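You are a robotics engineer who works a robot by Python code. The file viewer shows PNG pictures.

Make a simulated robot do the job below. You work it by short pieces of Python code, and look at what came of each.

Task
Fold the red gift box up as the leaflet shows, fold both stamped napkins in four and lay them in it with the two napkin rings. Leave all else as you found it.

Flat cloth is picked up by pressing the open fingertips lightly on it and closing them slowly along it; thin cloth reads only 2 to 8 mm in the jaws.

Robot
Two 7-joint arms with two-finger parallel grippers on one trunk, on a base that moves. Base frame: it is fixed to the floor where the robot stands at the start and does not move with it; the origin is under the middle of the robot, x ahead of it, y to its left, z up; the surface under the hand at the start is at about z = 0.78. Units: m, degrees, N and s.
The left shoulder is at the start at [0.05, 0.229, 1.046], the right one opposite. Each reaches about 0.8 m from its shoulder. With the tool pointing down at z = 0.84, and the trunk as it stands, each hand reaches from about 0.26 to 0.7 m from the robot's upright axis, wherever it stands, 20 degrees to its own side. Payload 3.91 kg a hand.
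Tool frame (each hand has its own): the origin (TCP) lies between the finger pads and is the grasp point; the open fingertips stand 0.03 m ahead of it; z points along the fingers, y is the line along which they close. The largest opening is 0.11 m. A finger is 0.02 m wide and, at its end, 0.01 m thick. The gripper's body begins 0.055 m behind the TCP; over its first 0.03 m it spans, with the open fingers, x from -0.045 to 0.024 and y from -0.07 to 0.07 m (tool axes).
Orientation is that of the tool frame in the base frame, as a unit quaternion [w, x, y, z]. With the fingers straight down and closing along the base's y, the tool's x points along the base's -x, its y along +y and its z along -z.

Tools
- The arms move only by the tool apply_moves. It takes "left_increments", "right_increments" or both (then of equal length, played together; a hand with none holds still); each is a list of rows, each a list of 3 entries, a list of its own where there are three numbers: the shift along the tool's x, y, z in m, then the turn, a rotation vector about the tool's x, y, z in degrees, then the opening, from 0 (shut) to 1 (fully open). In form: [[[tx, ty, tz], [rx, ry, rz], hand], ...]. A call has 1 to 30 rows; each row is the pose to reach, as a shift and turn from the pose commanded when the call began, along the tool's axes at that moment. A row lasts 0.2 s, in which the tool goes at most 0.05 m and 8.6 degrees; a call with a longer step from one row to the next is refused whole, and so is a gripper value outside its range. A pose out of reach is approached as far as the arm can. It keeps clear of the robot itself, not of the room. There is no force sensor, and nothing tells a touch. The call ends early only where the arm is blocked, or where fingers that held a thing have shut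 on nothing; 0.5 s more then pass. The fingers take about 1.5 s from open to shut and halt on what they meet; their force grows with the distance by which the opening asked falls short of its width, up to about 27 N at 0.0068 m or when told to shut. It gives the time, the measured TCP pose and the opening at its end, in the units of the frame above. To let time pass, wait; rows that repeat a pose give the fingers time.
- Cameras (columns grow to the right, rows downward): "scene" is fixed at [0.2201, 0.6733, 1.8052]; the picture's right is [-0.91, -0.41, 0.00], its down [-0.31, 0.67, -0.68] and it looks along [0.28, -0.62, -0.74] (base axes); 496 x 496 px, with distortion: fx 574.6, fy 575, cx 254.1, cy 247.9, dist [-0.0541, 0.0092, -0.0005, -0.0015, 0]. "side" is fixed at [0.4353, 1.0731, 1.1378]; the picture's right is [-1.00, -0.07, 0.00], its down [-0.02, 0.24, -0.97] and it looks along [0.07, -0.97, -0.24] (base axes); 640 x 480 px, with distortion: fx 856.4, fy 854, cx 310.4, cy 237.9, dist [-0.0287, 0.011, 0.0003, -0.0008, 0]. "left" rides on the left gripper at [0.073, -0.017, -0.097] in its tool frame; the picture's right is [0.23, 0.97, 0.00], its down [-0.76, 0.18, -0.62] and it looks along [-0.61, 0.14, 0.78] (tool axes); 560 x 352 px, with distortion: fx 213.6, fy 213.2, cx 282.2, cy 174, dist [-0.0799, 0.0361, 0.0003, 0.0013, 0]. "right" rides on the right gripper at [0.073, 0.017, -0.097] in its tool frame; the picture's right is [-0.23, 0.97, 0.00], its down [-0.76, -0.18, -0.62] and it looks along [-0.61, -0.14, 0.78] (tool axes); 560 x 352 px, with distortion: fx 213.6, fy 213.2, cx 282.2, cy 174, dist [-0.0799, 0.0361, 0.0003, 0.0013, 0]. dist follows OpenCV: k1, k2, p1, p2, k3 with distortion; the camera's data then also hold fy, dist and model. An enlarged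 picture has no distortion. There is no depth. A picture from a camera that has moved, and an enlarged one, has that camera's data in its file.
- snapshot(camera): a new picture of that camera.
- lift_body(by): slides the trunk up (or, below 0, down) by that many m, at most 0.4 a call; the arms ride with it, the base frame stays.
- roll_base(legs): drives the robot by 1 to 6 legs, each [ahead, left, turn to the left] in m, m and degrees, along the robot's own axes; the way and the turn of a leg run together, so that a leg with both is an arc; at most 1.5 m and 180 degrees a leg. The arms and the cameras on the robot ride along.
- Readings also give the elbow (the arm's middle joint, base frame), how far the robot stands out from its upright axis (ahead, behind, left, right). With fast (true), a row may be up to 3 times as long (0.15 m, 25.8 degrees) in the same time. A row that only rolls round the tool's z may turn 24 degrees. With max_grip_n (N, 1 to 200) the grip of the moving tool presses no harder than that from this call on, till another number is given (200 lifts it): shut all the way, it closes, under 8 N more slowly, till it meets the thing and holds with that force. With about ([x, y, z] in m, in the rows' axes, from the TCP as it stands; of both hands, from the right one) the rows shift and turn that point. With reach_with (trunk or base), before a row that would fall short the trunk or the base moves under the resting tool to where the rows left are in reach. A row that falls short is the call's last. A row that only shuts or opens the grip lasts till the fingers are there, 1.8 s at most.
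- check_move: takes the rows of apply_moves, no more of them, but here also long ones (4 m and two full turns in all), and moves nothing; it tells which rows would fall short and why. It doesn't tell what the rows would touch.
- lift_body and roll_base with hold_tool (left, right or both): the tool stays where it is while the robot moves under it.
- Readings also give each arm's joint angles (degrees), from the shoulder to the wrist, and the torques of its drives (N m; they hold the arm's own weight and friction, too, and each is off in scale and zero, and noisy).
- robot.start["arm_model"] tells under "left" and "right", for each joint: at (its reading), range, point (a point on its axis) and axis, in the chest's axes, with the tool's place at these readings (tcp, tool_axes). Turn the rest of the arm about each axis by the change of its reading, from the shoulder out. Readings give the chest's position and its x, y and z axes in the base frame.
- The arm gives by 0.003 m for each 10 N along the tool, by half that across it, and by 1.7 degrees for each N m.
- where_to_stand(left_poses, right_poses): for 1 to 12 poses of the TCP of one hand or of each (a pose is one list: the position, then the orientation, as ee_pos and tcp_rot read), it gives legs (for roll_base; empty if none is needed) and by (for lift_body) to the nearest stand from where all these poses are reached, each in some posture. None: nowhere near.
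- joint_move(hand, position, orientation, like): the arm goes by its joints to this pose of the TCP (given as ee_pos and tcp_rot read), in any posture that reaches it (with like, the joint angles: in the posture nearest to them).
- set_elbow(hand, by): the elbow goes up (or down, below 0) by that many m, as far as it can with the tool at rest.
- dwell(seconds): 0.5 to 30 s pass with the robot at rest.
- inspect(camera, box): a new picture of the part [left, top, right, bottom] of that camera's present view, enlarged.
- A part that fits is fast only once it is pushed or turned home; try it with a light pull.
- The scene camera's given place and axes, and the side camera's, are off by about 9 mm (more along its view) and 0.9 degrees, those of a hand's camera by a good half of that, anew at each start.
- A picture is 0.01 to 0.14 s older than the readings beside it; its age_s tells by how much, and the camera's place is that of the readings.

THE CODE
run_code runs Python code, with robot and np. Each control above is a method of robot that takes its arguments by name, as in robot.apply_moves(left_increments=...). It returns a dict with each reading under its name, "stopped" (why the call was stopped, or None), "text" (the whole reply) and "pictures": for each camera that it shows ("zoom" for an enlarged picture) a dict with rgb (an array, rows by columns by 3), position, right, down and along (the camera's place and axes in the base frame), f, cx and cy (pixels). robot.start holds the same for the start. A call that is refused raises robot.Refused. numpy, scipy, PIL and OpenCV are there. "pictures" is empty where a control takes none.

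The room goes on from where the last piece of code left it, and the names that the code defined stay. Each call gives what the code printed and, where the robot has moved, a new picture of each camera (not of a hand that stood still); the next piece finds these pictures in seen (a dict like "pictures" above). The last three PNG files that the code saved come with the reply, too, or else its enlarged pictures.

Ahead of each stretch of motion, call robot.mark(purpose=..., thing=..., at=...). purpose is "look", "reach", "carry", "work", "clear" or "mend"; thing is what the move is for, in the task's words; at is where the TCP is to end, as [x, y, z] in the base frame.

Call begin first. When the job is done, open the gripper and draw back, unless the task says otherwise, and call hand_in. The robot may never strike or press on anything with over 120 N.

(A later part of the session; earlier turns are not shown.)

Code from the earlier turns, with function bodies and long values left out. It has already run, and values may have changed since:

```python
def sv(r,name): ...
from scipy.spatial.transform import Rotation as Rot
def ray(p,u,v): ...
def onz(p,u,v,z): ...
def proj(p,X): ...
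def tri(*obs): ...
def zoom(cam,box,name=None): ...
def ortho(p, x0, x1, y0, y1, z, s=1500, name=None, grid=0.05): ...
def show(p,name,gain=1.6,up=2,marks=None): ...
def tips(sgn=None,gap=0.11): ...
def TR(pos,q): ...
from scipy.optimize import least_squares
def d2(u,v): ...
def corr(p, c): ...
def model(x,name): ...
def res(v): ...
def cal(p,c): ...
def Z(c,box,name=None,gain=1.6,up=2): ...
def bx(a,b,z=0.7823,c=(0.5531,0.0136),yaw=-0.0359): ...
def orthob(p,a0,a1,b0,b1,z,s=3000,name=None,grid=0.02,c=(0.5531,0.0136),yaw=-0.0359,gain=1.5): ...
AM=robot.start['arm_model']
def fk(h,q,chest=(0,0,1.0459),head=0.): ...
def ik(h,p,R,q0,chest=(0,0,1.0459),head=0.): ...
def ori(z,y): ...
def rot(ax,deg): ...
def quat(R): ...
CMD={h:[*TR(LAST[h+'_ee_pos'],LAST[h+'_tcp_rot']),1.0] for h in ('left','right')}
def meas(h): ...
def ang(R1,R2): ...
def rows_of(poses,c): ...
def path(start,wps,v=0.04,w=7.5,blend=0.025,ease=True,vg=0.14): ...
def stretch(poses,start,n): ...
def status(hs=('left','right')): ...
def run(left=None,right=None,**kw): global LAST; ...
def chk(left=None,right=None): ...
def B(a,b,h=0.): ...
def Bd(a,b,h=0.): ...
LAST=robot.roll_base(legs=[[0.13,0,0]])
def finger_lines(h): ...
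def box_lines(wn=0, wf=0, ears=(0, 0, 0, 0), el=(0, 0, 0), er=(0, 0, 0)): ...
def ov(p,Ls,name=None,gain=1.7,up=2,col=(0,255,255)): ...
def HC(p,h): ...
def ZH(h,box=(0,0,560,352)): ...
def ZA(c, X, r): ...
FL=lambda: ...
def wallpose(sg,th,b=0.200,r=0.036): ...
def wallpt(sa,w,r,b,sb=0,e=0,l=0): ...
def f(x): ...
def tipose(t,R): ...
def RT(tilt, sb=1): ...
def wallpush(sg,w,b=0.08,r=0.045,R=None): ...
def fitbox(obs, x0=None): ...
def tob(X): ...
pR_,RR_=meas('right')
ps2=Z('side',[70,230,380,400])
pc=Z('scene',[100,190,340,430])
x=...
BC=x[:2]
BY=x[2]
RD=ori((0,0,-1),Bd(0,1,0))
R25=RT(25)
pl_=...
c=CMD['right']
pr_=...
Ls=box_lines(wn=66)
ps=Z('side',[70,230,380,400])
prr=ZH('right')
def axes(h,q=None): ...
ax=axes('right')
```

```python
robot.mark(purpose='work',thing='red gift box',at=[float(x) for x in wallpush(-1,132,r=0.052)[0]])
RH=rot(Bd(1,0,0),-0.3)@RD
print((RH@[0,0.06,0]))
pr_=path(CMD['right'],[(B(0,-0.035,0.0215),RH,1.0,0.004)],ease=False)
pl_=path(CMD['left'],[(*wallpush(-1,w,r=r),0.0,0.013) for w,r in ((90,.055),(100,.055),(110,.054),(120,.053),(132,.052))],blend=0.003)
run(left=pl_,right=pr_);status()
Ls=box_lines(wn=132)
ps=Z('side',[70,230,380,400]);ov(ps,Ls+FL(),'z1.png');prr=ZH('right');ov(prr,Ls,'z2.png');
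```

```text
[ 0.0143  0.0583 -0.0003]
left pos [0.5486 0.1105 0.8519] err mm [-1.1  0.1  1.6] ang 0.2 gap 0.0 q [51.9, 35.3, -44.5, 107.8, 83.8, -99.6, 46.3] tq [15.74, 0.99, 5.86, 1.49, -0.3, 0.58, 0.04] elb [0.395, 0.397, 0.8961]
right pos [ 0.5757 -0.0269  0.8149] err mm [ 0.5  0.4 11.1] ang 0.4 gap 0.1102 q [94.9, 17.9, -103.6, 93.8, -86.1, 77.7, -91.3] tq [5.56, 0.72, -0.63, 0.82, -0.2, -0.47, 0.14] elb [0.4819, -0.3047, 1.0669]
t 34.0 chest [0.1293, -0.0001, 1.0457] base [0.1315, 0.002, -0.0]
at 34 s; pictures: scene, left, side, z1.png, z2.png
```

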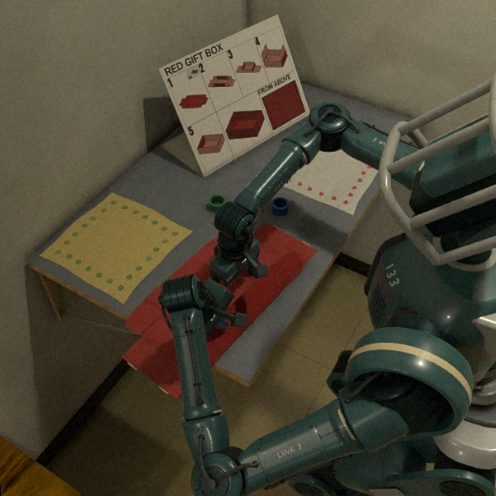

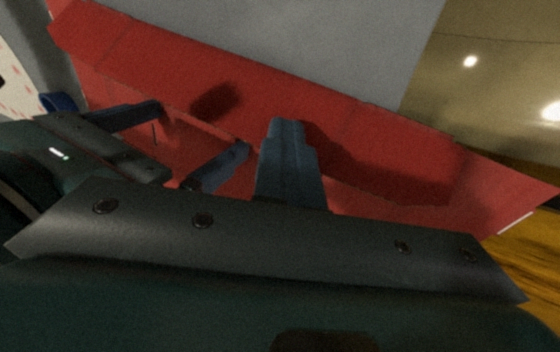

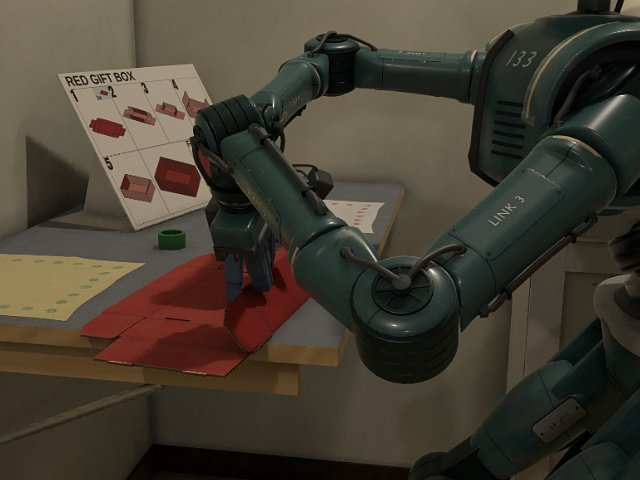

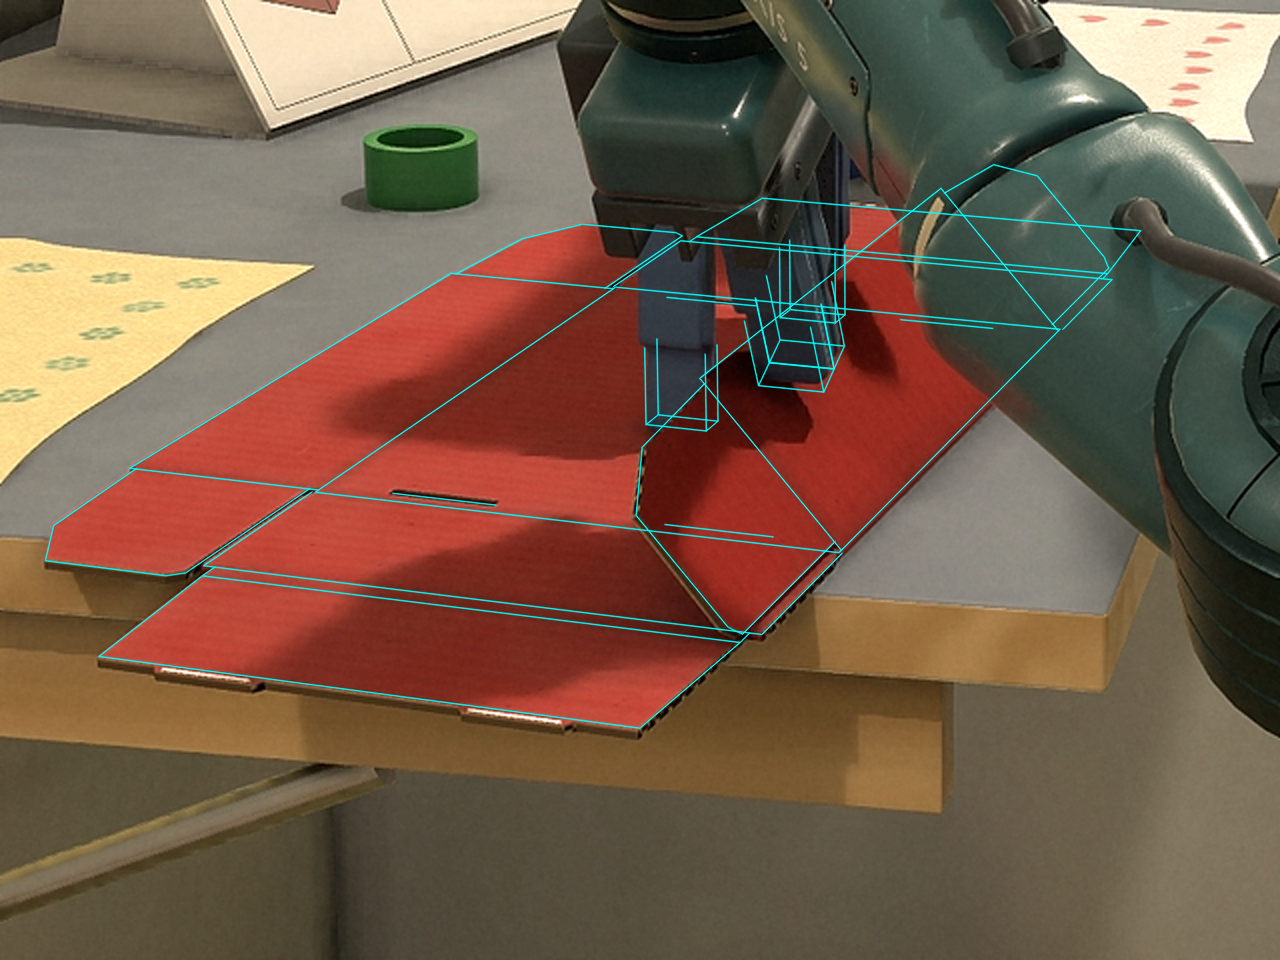

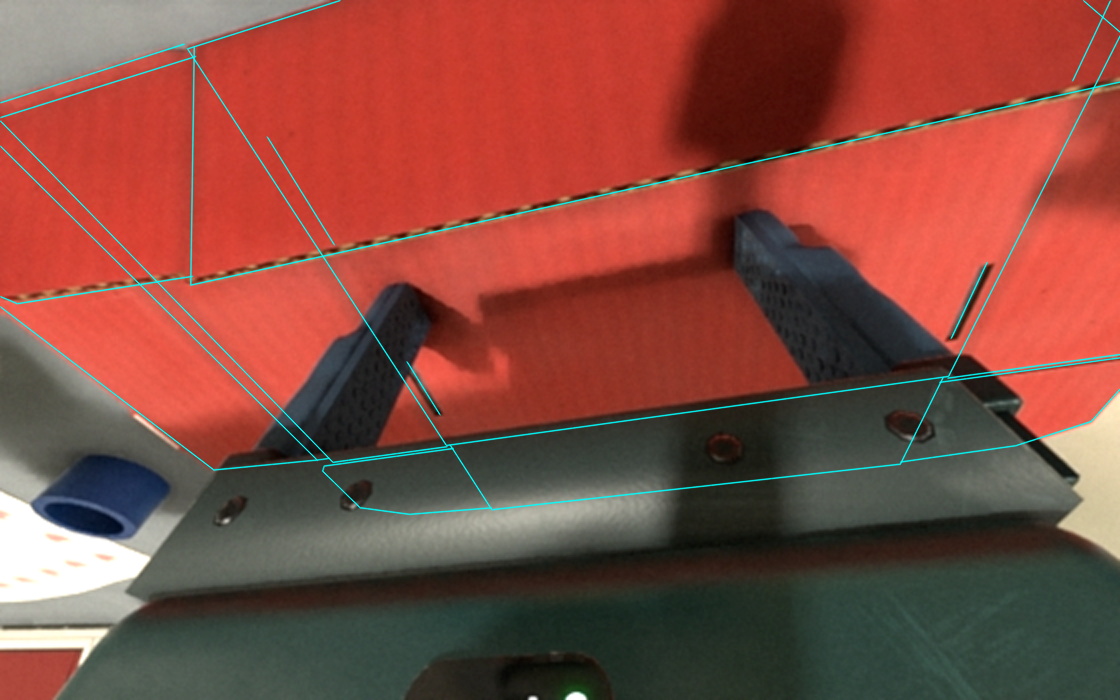

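```python
robot.mark(purpose='work',thing='red gift box',at=[float(x) for x in wallpush(-1,174,r=0.05)[0]])
for ws in ((141,150),(157,163),(169,174)):
    run(left=path(CMD['left'],[(*wallpush(-1,w,r=0.051),0.0,0.007) for w in ws],ease=False,blend=0));status(['left'])
    e=meas('left')[0]-CMD['left'][0]
    if np.linalg.norm(e)>0.0045: break
w=ws[-1];print(w)
Ls=box_lines(wn=w)
ps=Z('side',[150,260,330,390]);ov(ps,Ls+FL(),'z1.png');prr=ZH('right');ov(prr,Ls,'z2.png');
```

```text
left pos [0.5568 0.1088 0.8432] err mm [-2.4  0.7  5.7] ang 0.2 gap 0.0 q [51.7, 34.5, -45.2, 105.4, 82.7, -98.8, 44.3] tq [13.51, 0.72, 4.06, -0.22, -1.37, 1.13, 0.01] elb [0.3958, 0.3929, 0.8929]
t 35.1 chest [0.1289, 0.0001, 1.0458] base [0.1314, 0.002, -0.0]
150
at 36 s; pictures: scene, left, side, z1.png, z2.png
```

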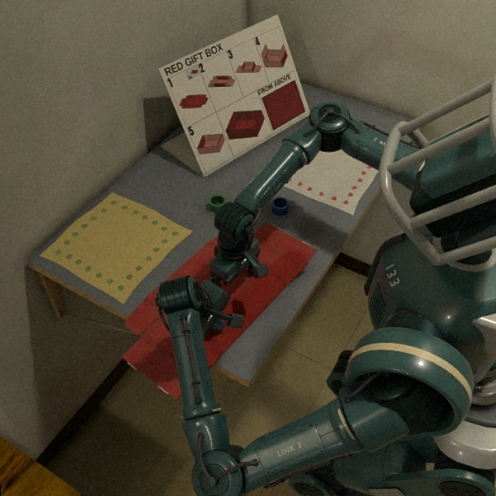

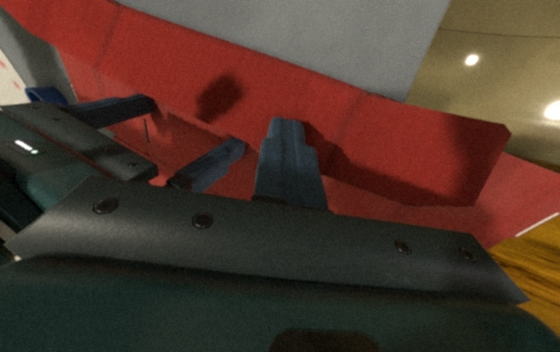

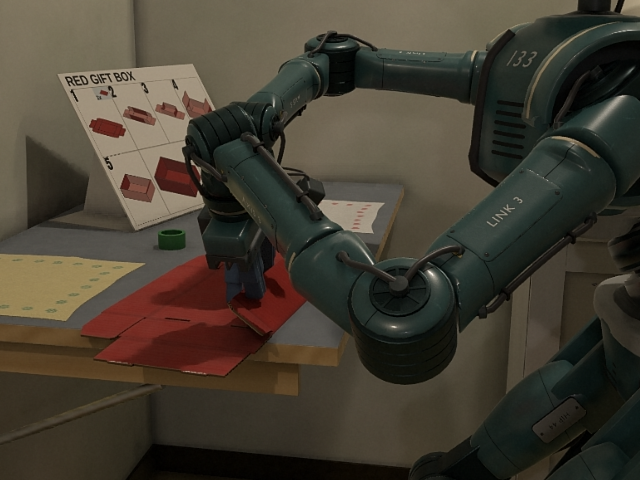

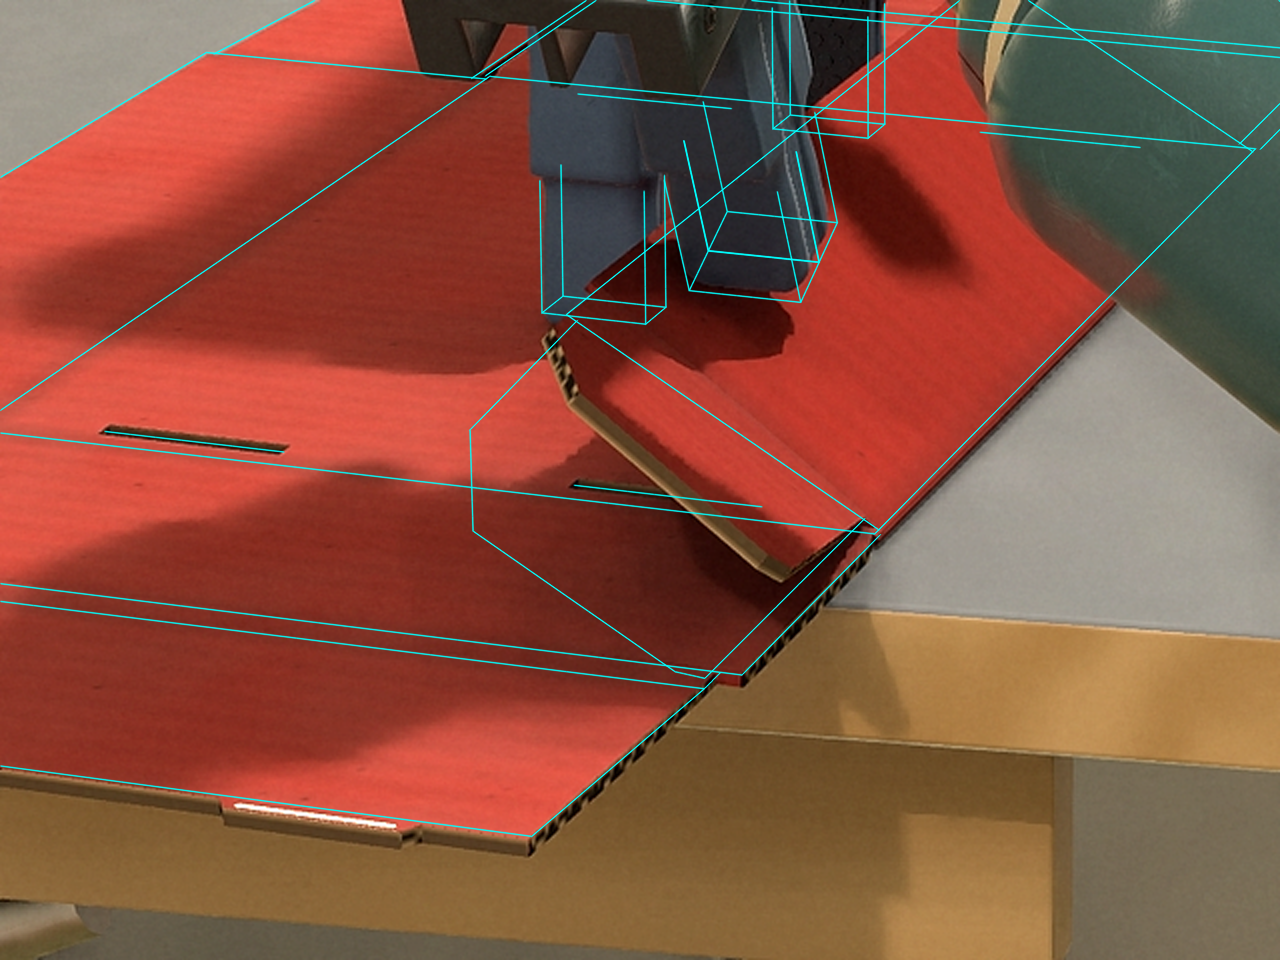

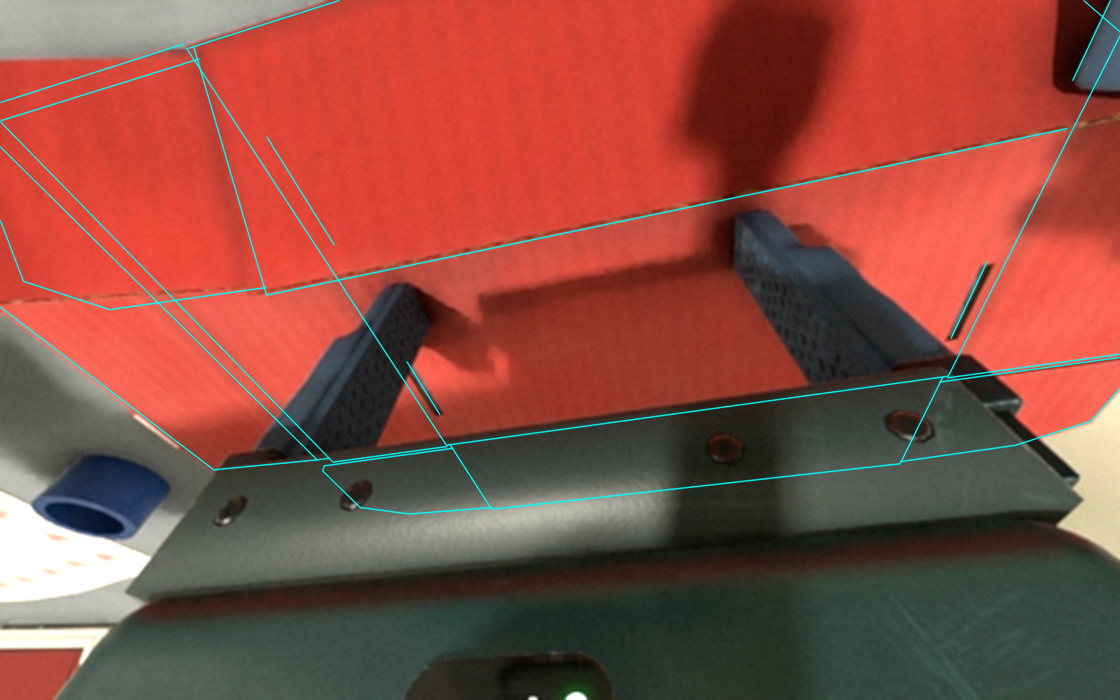

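```python
robot.mark(purpose='clear',thing='red gift box',at=[float(x) for x in tipose(B(-0.125,0.09,0.075),R25)[0]])
pl_=path(CMD['left'],[(*wallpush(-1,w,r=0.053),0.0,0.016) for w in (135,120,105,90)]+[(*tipose(B(-0.115,0.082,0.053),R25),0.0,0.016),(*tipose(B(-0.125,0.09,0.075),R25),0.0,0.016)],blend=0.006)
run(left=pl_);status()
Ls=box_lines(wn=70)
ps=Z('side',[190,240,370,375]);ov(ps,Ls,'z1.png');pl=ZH('left');ov(pl,Ls,'z2.png');
```

```text
left pos [0.4864 0.1353 0.8843] err mm [-0.1 -0.9 -0.2] ang 0.2 gap 0.0 q [51.1, 45.1, -41.4, 123.0, 92.2, -99.3, 54.5] tq [13.65, 2.03, 6.13, 1.21, 0.3, 0.41, 0.04] elb [0.3669, 0.4398, 0.915]
right pos [ 0.5758 -0.0269  0.8149] err mm [ 0.6  0.4 11.1] ang 0.4 gap 0.1102 q [94.8, 17.9, -103.6, 93.8, -86.1, 77.6, -91.3] tq [5.66, 0.92, -0.41, 0.68, -0.27, -0.46, 0.13] elb [0.4819, -0.3047, 1.0669]
t 38.8 chest [0.1298, 0.0, 1.0464] base [0.1315, 0.002, -0.0]
at 39 s; pictures: scene, left, side, z1.png, z2.png
```

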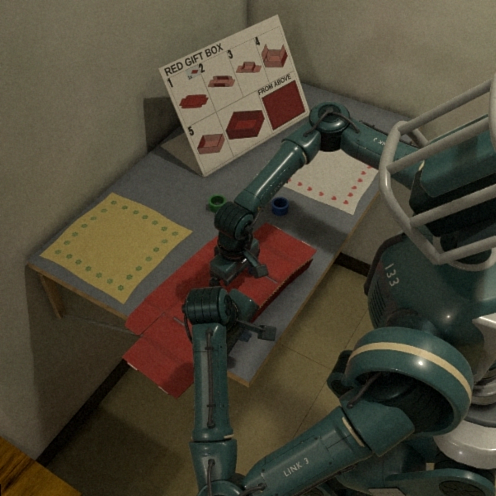

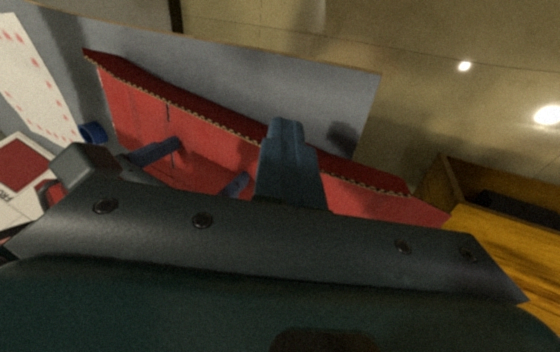

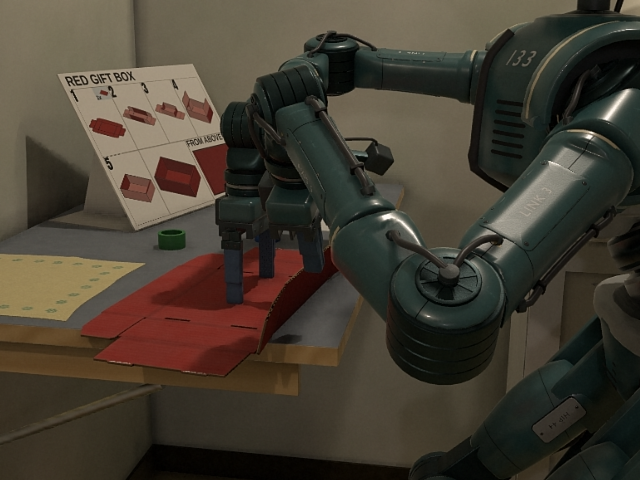

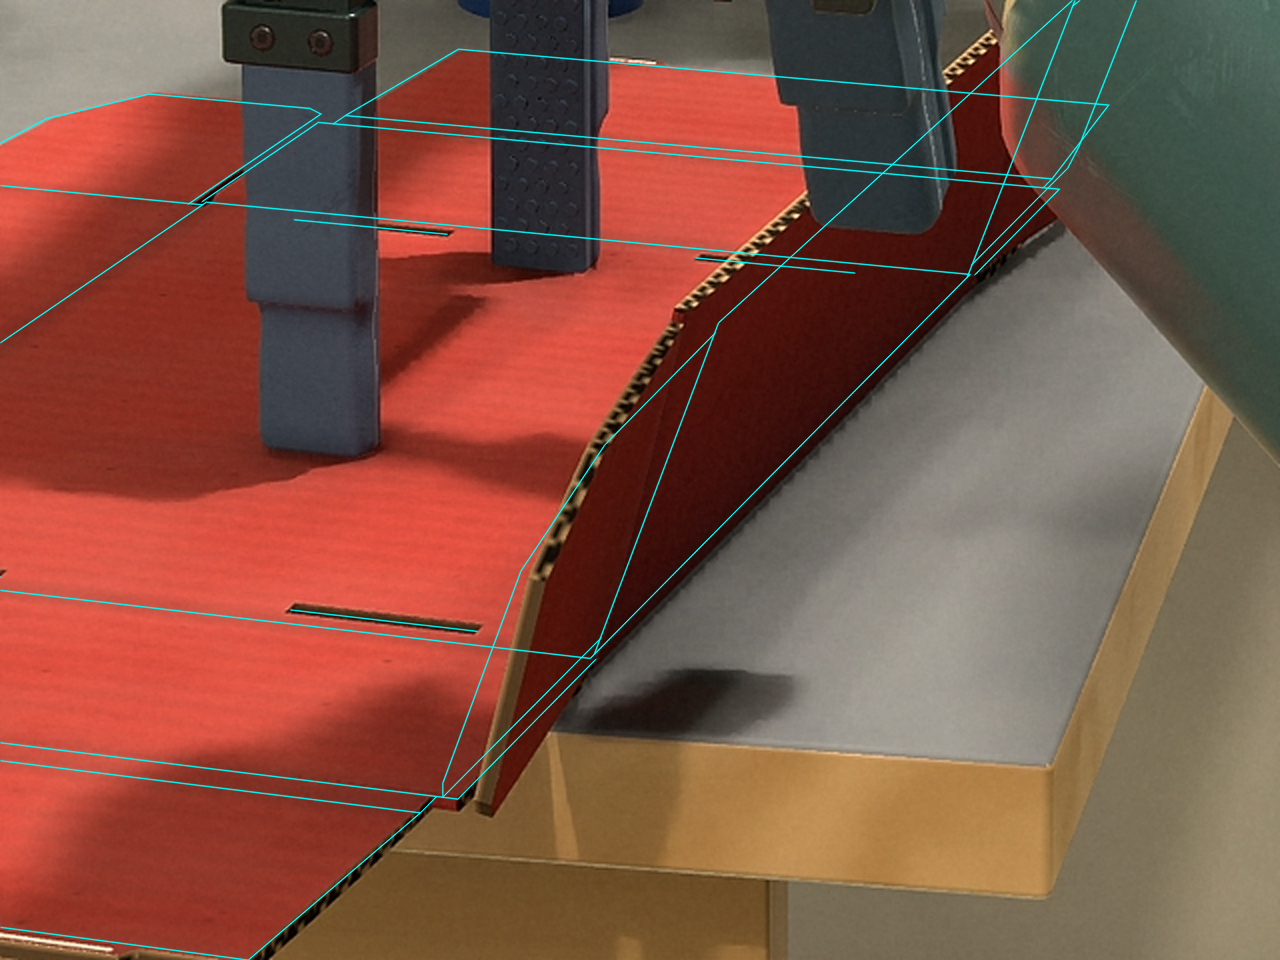

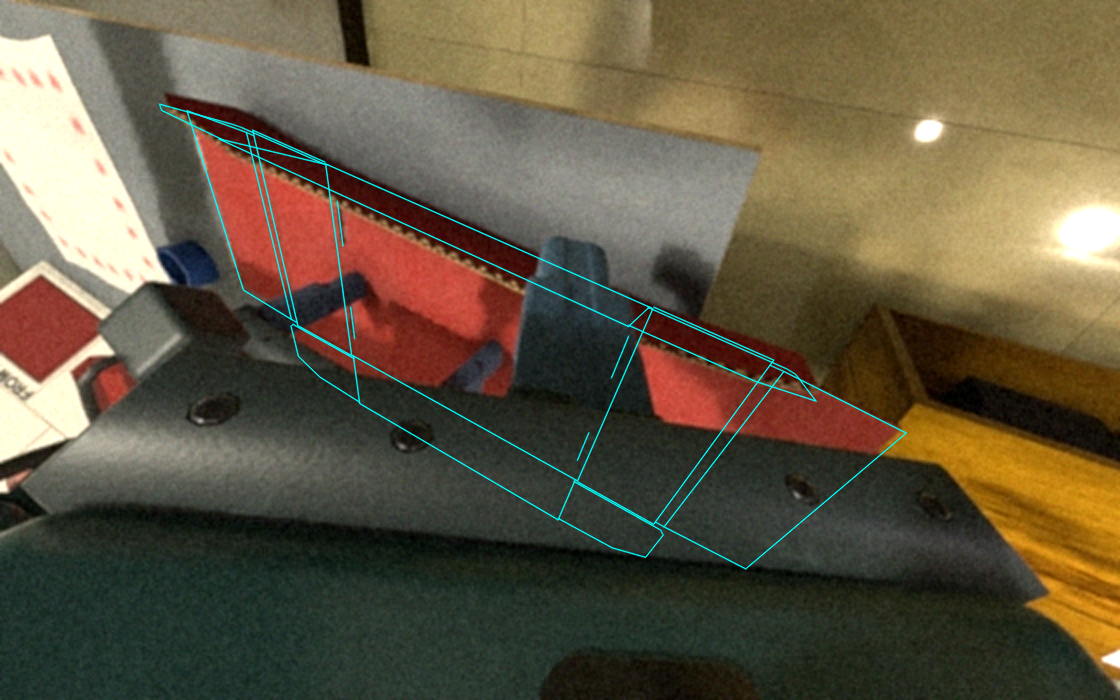

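```python
def f(x):
    return np.r_[proj(ps,wallpt(-1,x[0],.063,.111))[0]-d2(679,311),proj(ps,wallpt(-1,x[0],.045,0,1,x[1],.0765))[0]-d2(537,578),proj(pl,wallpt(-1,x[0],.045,0,-1,x[2],.0765))[0]-d2(166,102)]
s=least_squares(f,[70,0,0]);print(s.x,s.fun)
def gboxes(h,g):
    g=g*0.11/2;sy=-1 if h=='left' else 1;bs={}
    for s,nm in((-1,'-'),(1,'+')):
        y=lambda a,b:sorted((s*(g+a),s*(g+b)))
        bs['tip'+nm]=([-.0105,.0105],y(0,.011),[.003,.03]);bs['mid'+nm]=([-.011,.011],y(0,.019),[-.035,.003]);bs['car'+nm]=([-.013,.013],y(-.001,.025),[-.055,-.034])
    bs['body']=([-.024,.024],[-.07,.07],[-.105,-.054]);bs['side']=([-.045,-.024],[-.04,.04],[-.10,-.06]);bs['neck']=([-.036,.036],[-.036,.036],[-.15,-.105]);bs['wrist']=([-.05,.05],[-.05,.05],[-.235,-.15])
    bs['cam']=([.058,.102],[sy*.018-.02,sy*.018+.02],[-.128,-.088]);bs['arm']=([.03,.07],[sy*.012-.012,sy*.012+.012],[-.14,-.11])
    return {k:np.array(b,float) for k,b in bs.items()}
def gpts(h,pose,step=0.012):
    out=[]
    for b in gboxes(h,pose[2]).values():
        G=np.stack(np.meshgrid(*[np.linspace(l,u,max(2,int((u-l)/step)+1)) for l,u in b]),-1).reshape(-1,3);out.append(G)
    return pose[0]+np.vstack(out)@pose[1].T
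def gdist(h,pose,P,skip=()):
    Q=(P-pose[0])@pose[1];best=(9,None,None)
    for k,b in gboxes(h,pose[2]).items():
        if any(k.startswith(s) for s in skip): continue
        d=np.abs(Q-b.mean(1))-(b[:,1]-b[:,0])/2;sd=np.linalg.norm(np.maximum(d,0),axis=1)+np.minimum(d.max(1),0);i=sd.argmin()
        if sd[i]<best[0]: best=(sd[i],k,P[i])
    return best
def polypts(Ls,step=0.004):
    out=[]
    for L in Ls:
        if len(L)<3: continue
        c=L.mean(0)
        for a,b in zip(L,np.roll(L,-1,0)):
            for s in np.linspace(0,1,max(2,int(np.linalg.norm((a+b)/2-c)/step/2)+2)):
                A_,B_=c+(a-c)*s,c+(b-c)*s;out.append(np.linspace(A_,B_,max(2,int(np.linalg.norm(A_-B_)/step)+1)))
    return np.vstack(out)
TC=np.array([0.453,0.172]);TY=np.radians(-6.6);ZTAB=0.7798
def tablepts():
    u=np.r_[np.arange(0,0.03,0.005),np.arange(0.03,0.62,0.012)];w=np.r_[np.arange(0,0.03,0.005),np.arange(0.03,1.0,0.012)];U,W=np.meshgrid(u,-w);U,W=U.ravel(),W.ravel()
    return np.stack([TC[0]+np.cos(TY)*U-np.sin(TY)*W,TC[1]+np.sin(TY)*U+np.cos(TY)*W,np.full(U.size,ZTAB)],1)
TP=tablepts()
def clear(h,poses,P,skip=(),label=''):
    ds=[gdist(h,p,P,skip) for p in poses];i=int(np.argmin([d[0] for d in ds]));print(label,'min %.1f mm'%(ds[i][0]*1000),'row',i,'/',len(poses),ds[i][1],'at',tob(ds[i][2]).round(3))
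def clear2(pl_,pr_):
    n=max(len(pl_),len(pr_));best=(9,)
    for i in range(n):
        d=gdist('left',pl_[min(i,len(pl_)-1)],gpts('right',pr_[min(i,len(pr_)-1)]))
        if d[0]<best[0]: best=(d[0],d[1],i,tob(d[2]).round(3))
    print('hands: min %.1f mm'%(best[0]*1000),best[1:])
BCo,BYo=BC.copy(),BY
Pold=polypts(box_lines(wn=77,ears=(-7,0,-7,0)))
BC=np.array([0.548,0.018]);BY=np.radians(-2.0)
Pnew=polypts(box_lines(wn=77,ears=(-7,0,-7,0)))
RD=ori((0,0,-1),Bd(0,1,0));RH=rot(Bd(1,0,0),-0.3)@RD;RE=ori(Bd(0,-1,0),(0,0,-1))
c=CMD['right']
pr_=path(c,[(c[0]+[0,0,0.005],None,1.0,0.004),(B(0,-0.035,0.0265),RH,1.0,0.007),(B(0,-0.035,0.024),RH,1.0,0.003)],w=2.5,blend=0.002)
pl_=path(CMD['left'],[(*tipose(B(-0.03,0.20,0.115),RT(48)),0.15),(B(0.122,0.255,0.035),RT(80),0.3),(B(0.122,0.232,-0.001),RE,0.3,0.02)],blend=0.04)
clear('left',pl_,Pold,label='old');clear('left',pl_,Pnew,label='new');clear('left',pl_,TP,label='table');clear2(pl_,pr_)
chk(left=pl_,right=pr_);print(len(pl_),len(pr_))
```

```text
[76.4872 -5.5947 -4.319 ] [-0.5782  1.1979 -0.4199  1.3706 -2.5139  0.1213]
old min -0.5 mm row 9 / 12 tip+ at [0.116 0.223 0.   ]
new min 21.6 mm row 11 / 12 tip- at [0.119 0.187 0.   ]
table min 69.9 mm row 11 / 12 tip+ at [ 0.109  0.134 -0.002]
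hands: min 77.6 mm ('body', 0, array([-0.01 ,  0.016,  0.185]))
12 rows: every row is in reach
12 9
at 39 s; pictures: scene, side
```

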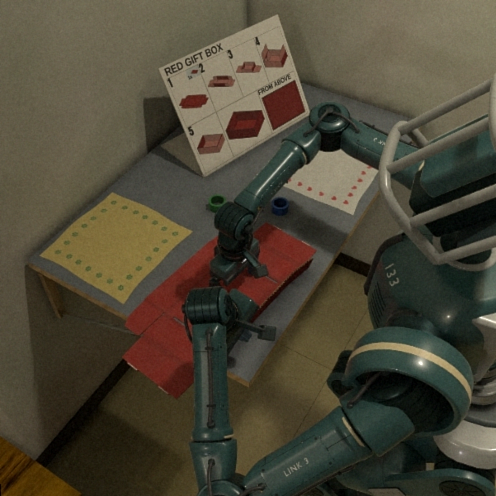

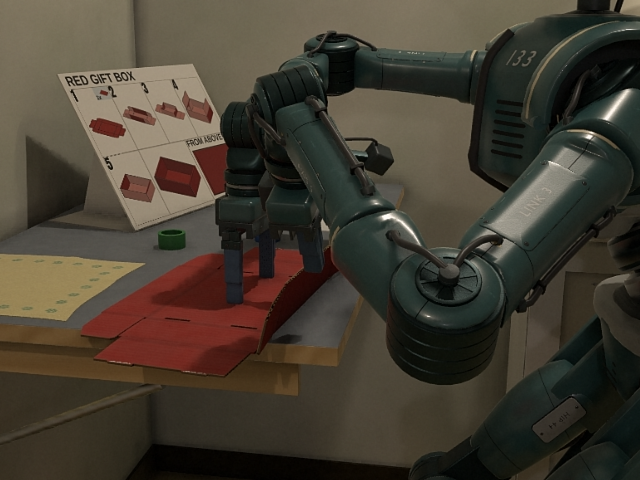

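```python
pl_=path(CMD['left'],[(*tipose(B(-0.03,0.20,0.115),RT(48)),0.15),(B(0.118,0.25,0.055),RT(80),0.3)],blend=0.04)
clear('left',pl_,Pold,label='old')
robot.mark(purpose='mend',thing='red gift box',at=[float(x) for x in pr_[-1][0]])
n=max(len(pl_),len(pr_))
run(left=stretch(pl_,CMD['left'],n),right=stretch(pr_,CMD['right'],n));status()
Ls=box_lines(wn=76.5,ears=(-5.5,0,-4.5,0))
prr=ZH('right');ov(prr,Ls,'z1.png');pl=ZH('left',(130,0,430,200));ov(pl,Ls+FL(),'z2.png');pc=ZA('scene',B(0,0.1,0),0.2);ov(pc,Ls,'z3.png');
```

```text
old min 20.7 mm row 0 / 10 tip+ at [-0.036  0.114  0.061]
left pos [0.6752 0.2633 0.837 ] err mm [ 0.5 -0.4 -0.3] ang 0.3 gap 0.032 q [48.0, 33.7, -23.4, 46.5, 119.3, -100.2, -1.4] tq [18.78, 3.28, 4.44, 3.83, 1.03, -0.13, 0.05] elb [0.388, 0.395, 0.884]
right pos [ 0.5502 -0.0171  0.815 ] err mm [ 3.4 -0.1  8.7] ang 1.0 gap 0.1098 q [95.1, 17.5, -103.4, 99.1, -87.6, 77.4, -96.4] tq [5.35, -0.89, 0.27, 3.16, 1.08, -0.02, -0.12] elb [0.4819, -0.303, 1.068]
t 41.3 chest [0.1303, 0.0002, 1.0465] base [0.1315, 0.002, -0.0]
at 41 s; pictures: scene, right, left, side, z1.png, z2.png, z3.png
```

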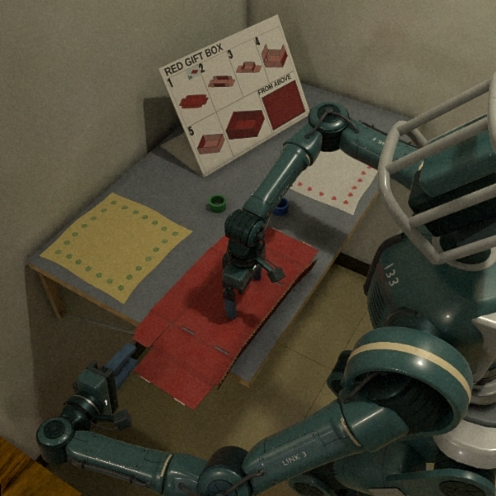

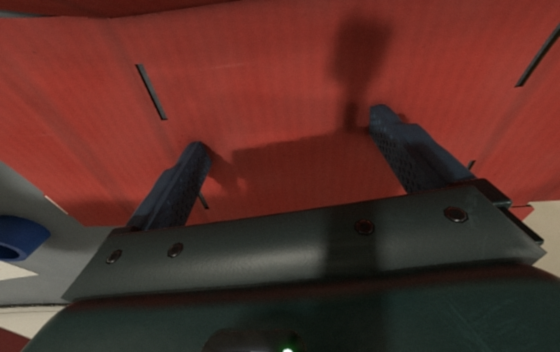

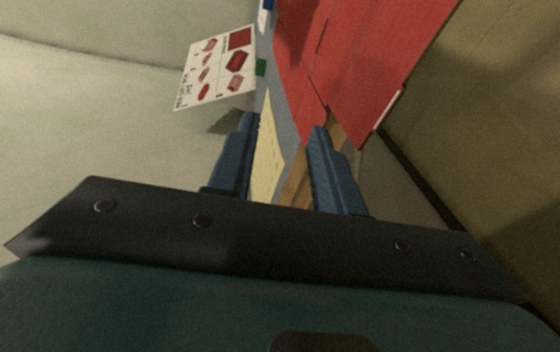

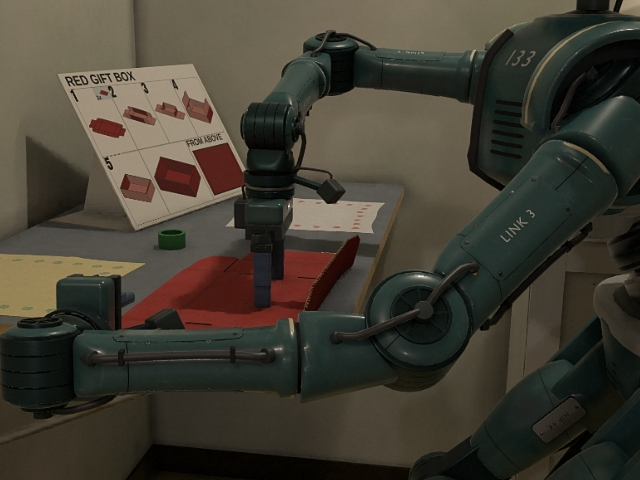

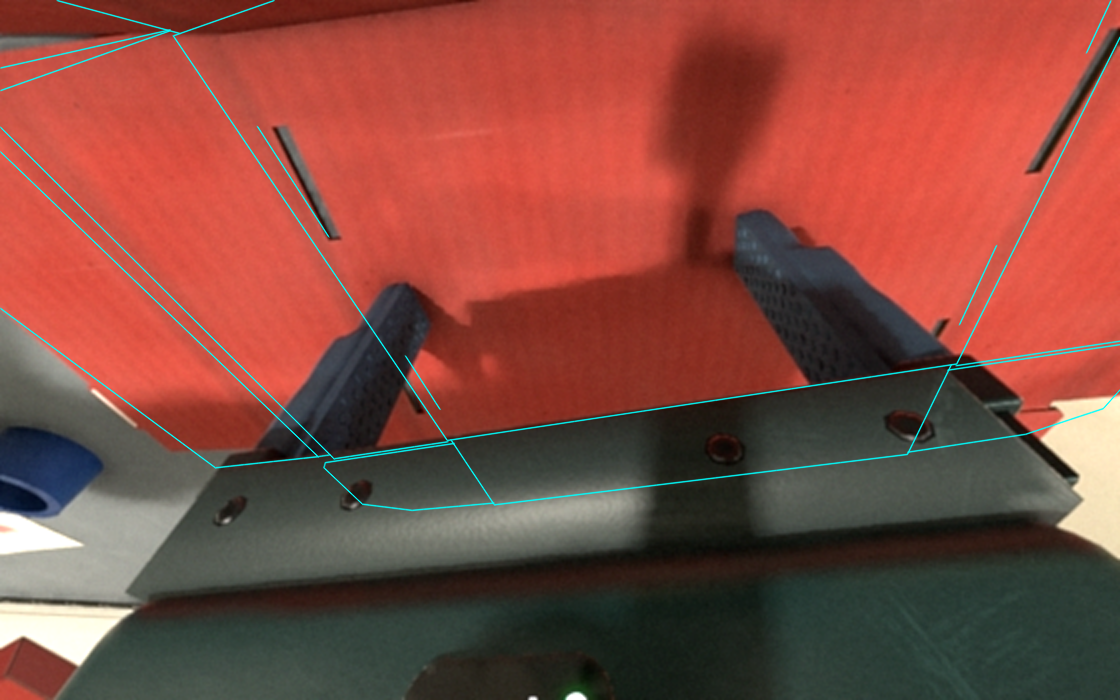

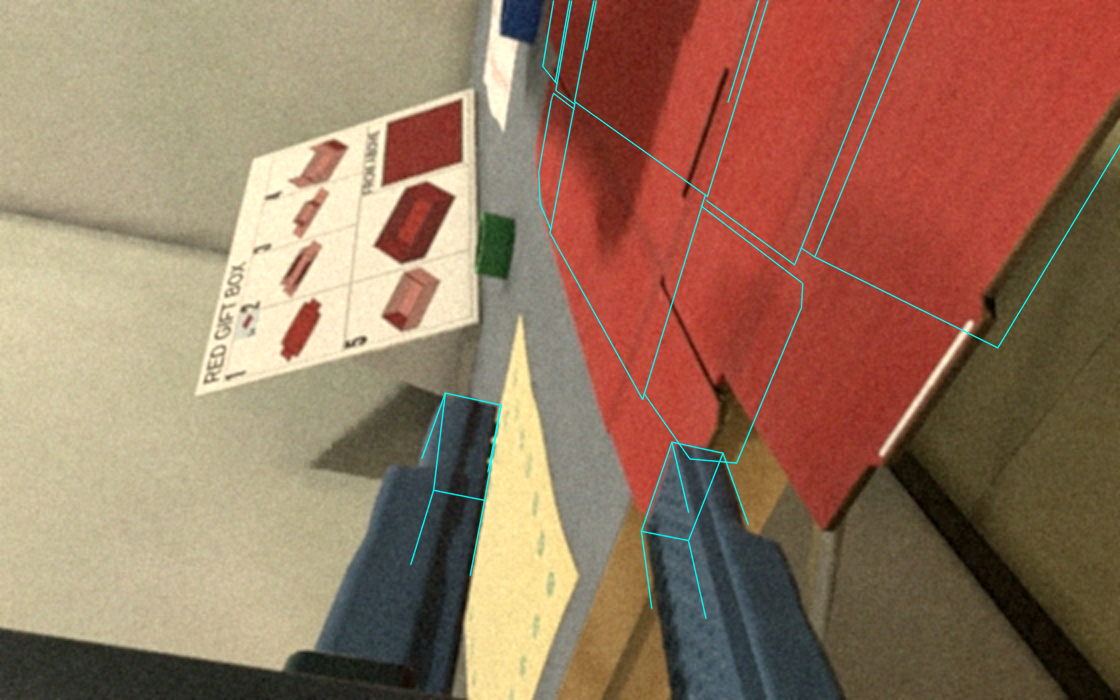

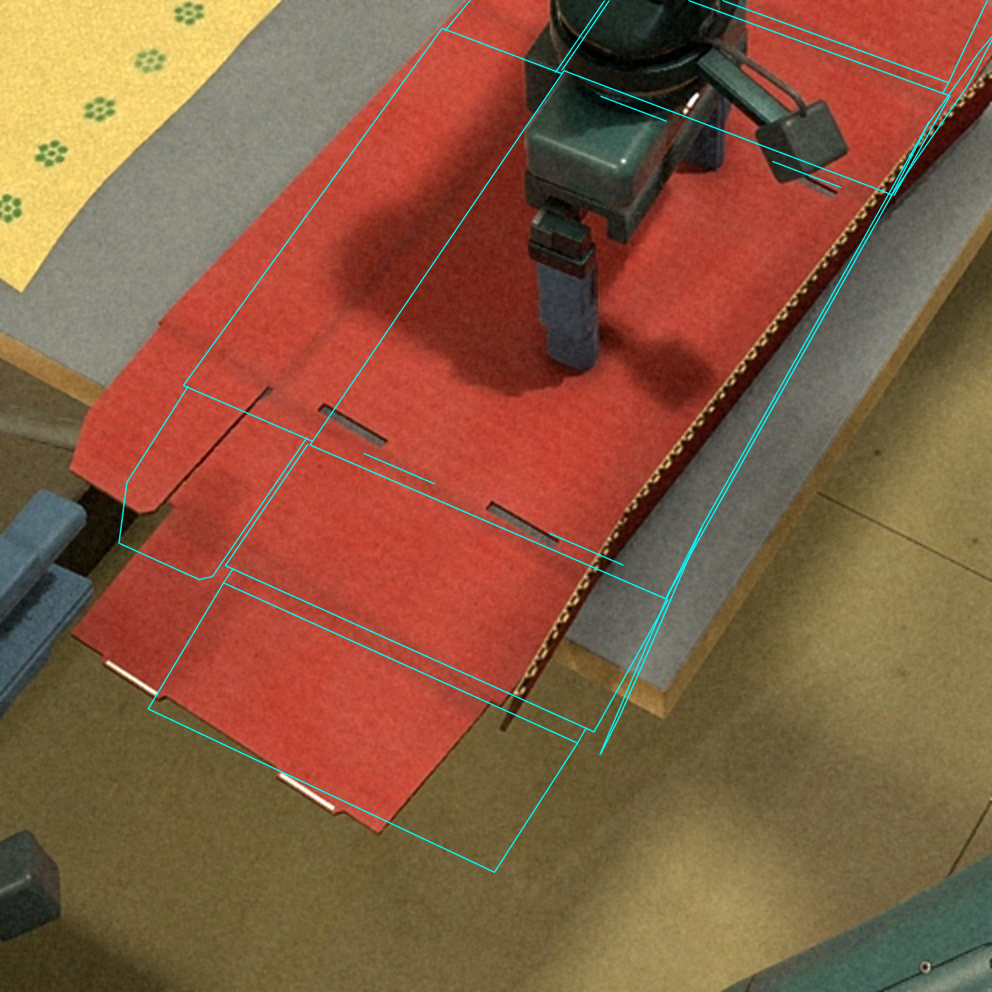

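```python
x=fitbox([(prr,(-.060,-.1068,0),281,127),(prr,(-.0265,-.1068,0),335,239),(prr,(-.0265,.1068,0),1033,173),(prr,(-.060,.1068,0),1117,31),(pl,(.076,.244,0),822,527),(pc,(.076,.244,0),72,635),(pc,(-.076,.244,0),381,831),(pc,(.060,.1068,0),321,407),(pc,(-.060,.1068,0),557,541)])
BC=x[:2];BY=x[2]
pR_,RR_=meas('right');print([tob(pR_+RR_@[0,s*0.06,0.03]) for s in(-1,1)],tob(meas('left')[0]))
RE=ori(Bd(0,-1,0),(0,0,-1))
def totab(X): d=np.array(X)[:2]-TC;return np.array([np.cos(TY)*d[0]+np.sin(TY)*d[1],-np.sin(TY)*d[0]+np.cos(TY)*d[1]])
print('ear end beyond table',totab(B(0.12,0.187)),'tip',totab(B(0.12,0.17)))
pl_=path(CMD['left'],[(B(0.121,0.24,0.02),RE,0.3),(B(0.121,0.228,-0.001),RE,0.3,0.02),(*wallpose(1,0,r=0.04),0.22,0.015)]+[(*wallpose(1,t,r=0.04),0.22) for t in np.linspace(10,140,14)],blend=0.01)
r=chk(left=pl_)
for t in (0,70,140):
    q,e,ea=ik('left',*wallpose(1,t,r=0.04),np.array(LAST['left_joint angles']),np.array(LAST['chest position']));print(t,q.round(0),e,ea)
```

```text
box [0.5627 0.0144] yaw -9.11 res mm [-0.9  0.6 -0.3  0.6 -1.1 -1.3 -0.6 -1.8 -0.3  2.5  0.2 -0.5  0.2  0.1
 -0.5  0.2 -0.5  1.3]
[array([-0.0004, -0.0926,  0.0027]), array([-0.0137,  0.0266,  0.0027])] [0.0717 0.2636 0.0547]
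ear end beyond table [0.2551 0.0376] tip [0.2544 0.0206]
25 rows: left hand would fall short: row 2, 3, 4, 5, 6, 7, 8, 9, 10, 11, 12, 13 (row 2: the arm is stretched; short by 0.017 m and 3.0 degrees; another posture of the arm reaches the last pose; with reach_with the robot looks for a place from which the rows are in reach)
0 [  62.   16.  -33.    8.  121. -108.  -23.] 22.55844029789228 2.5719042148737596
70 [  56.   20.  -22.   24.  116. -108.  -82.] 0.009251515365242874 0.0010778101732741249
140 [  40.   23.  -11.   48.  113. -106. -143.] 0.0037847819061273716 0.0006141476079439669
at 41 s; pictures: scene, side
```

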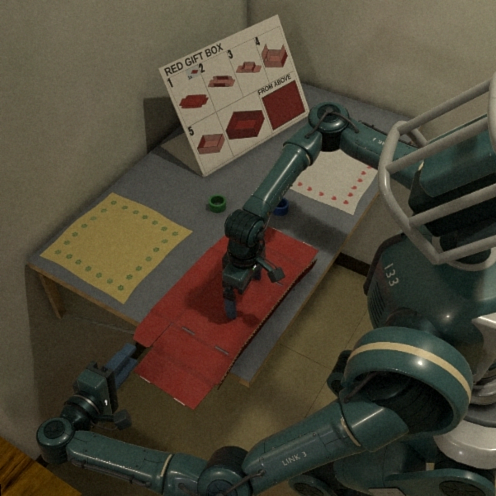

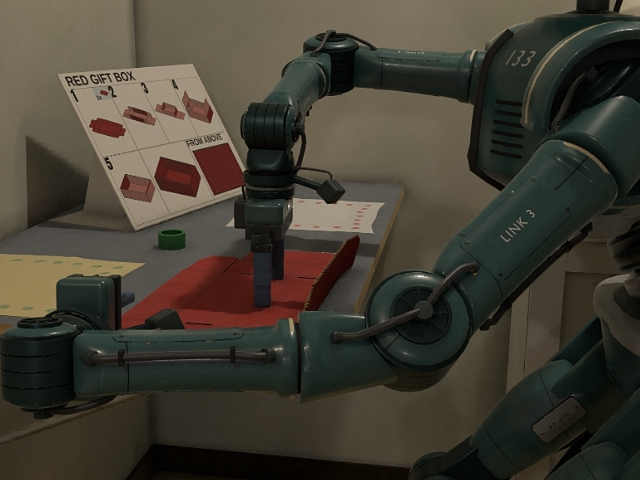

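```python
c=CMD['right']
RH2=rot([0,0,1],2.0)@rot([1,0,0],-0.4)@c[1]
tgt=c[0]+[-0.04,0.004,0.0]
robot.mark(purpose='mend',thing='red gift box',at=[float(x) for x in tgt])
pr_=path(c,[(c[0]+[-0.004,0,0.003],RH2,1.0,0.006),(tgt+[-0.002,0,0.003],RH2,1.0,0.009),(tgt+[0.001,0,0],RH2,1.0,0.004)],blend=0.002)
run(right=pr_);status(['right'])
BC=BC+[-0.04,0.004]
Ls=box_lines(wn=76.5,ears=(-5.5,0,-4.5,0))
prr=ZH('right');ov(prr,Ls,'z1.png');pl=ZH('left',(130,0,430,200));ov(pl,Ls+FL(),'z2.png');pc=ZA('scene',B(0,0.1,0),0.2);ov(pc,Ls,'z3.png');
```

```text
right pos [ 0.5102 -0.013   0.8149] err mm [ 2.4 -0.   8.6] ang 0.9 gap 0.1098 q [95.4, 17.8, -103.4, 107.1, -89.0, 77.3, -90.9] tq [5.71, 0.12, 0.09, 1.91, 0.4, -0.33, -0.05] elb [0.4809, -0.305, 1.07]
t 43.4 chest [0.13, -0.0, 1.0465] base [0.1314, 0.002, -0.0]
at 43 s; pictures: scene, right, side, z1.png, z2.png, z3.png
```

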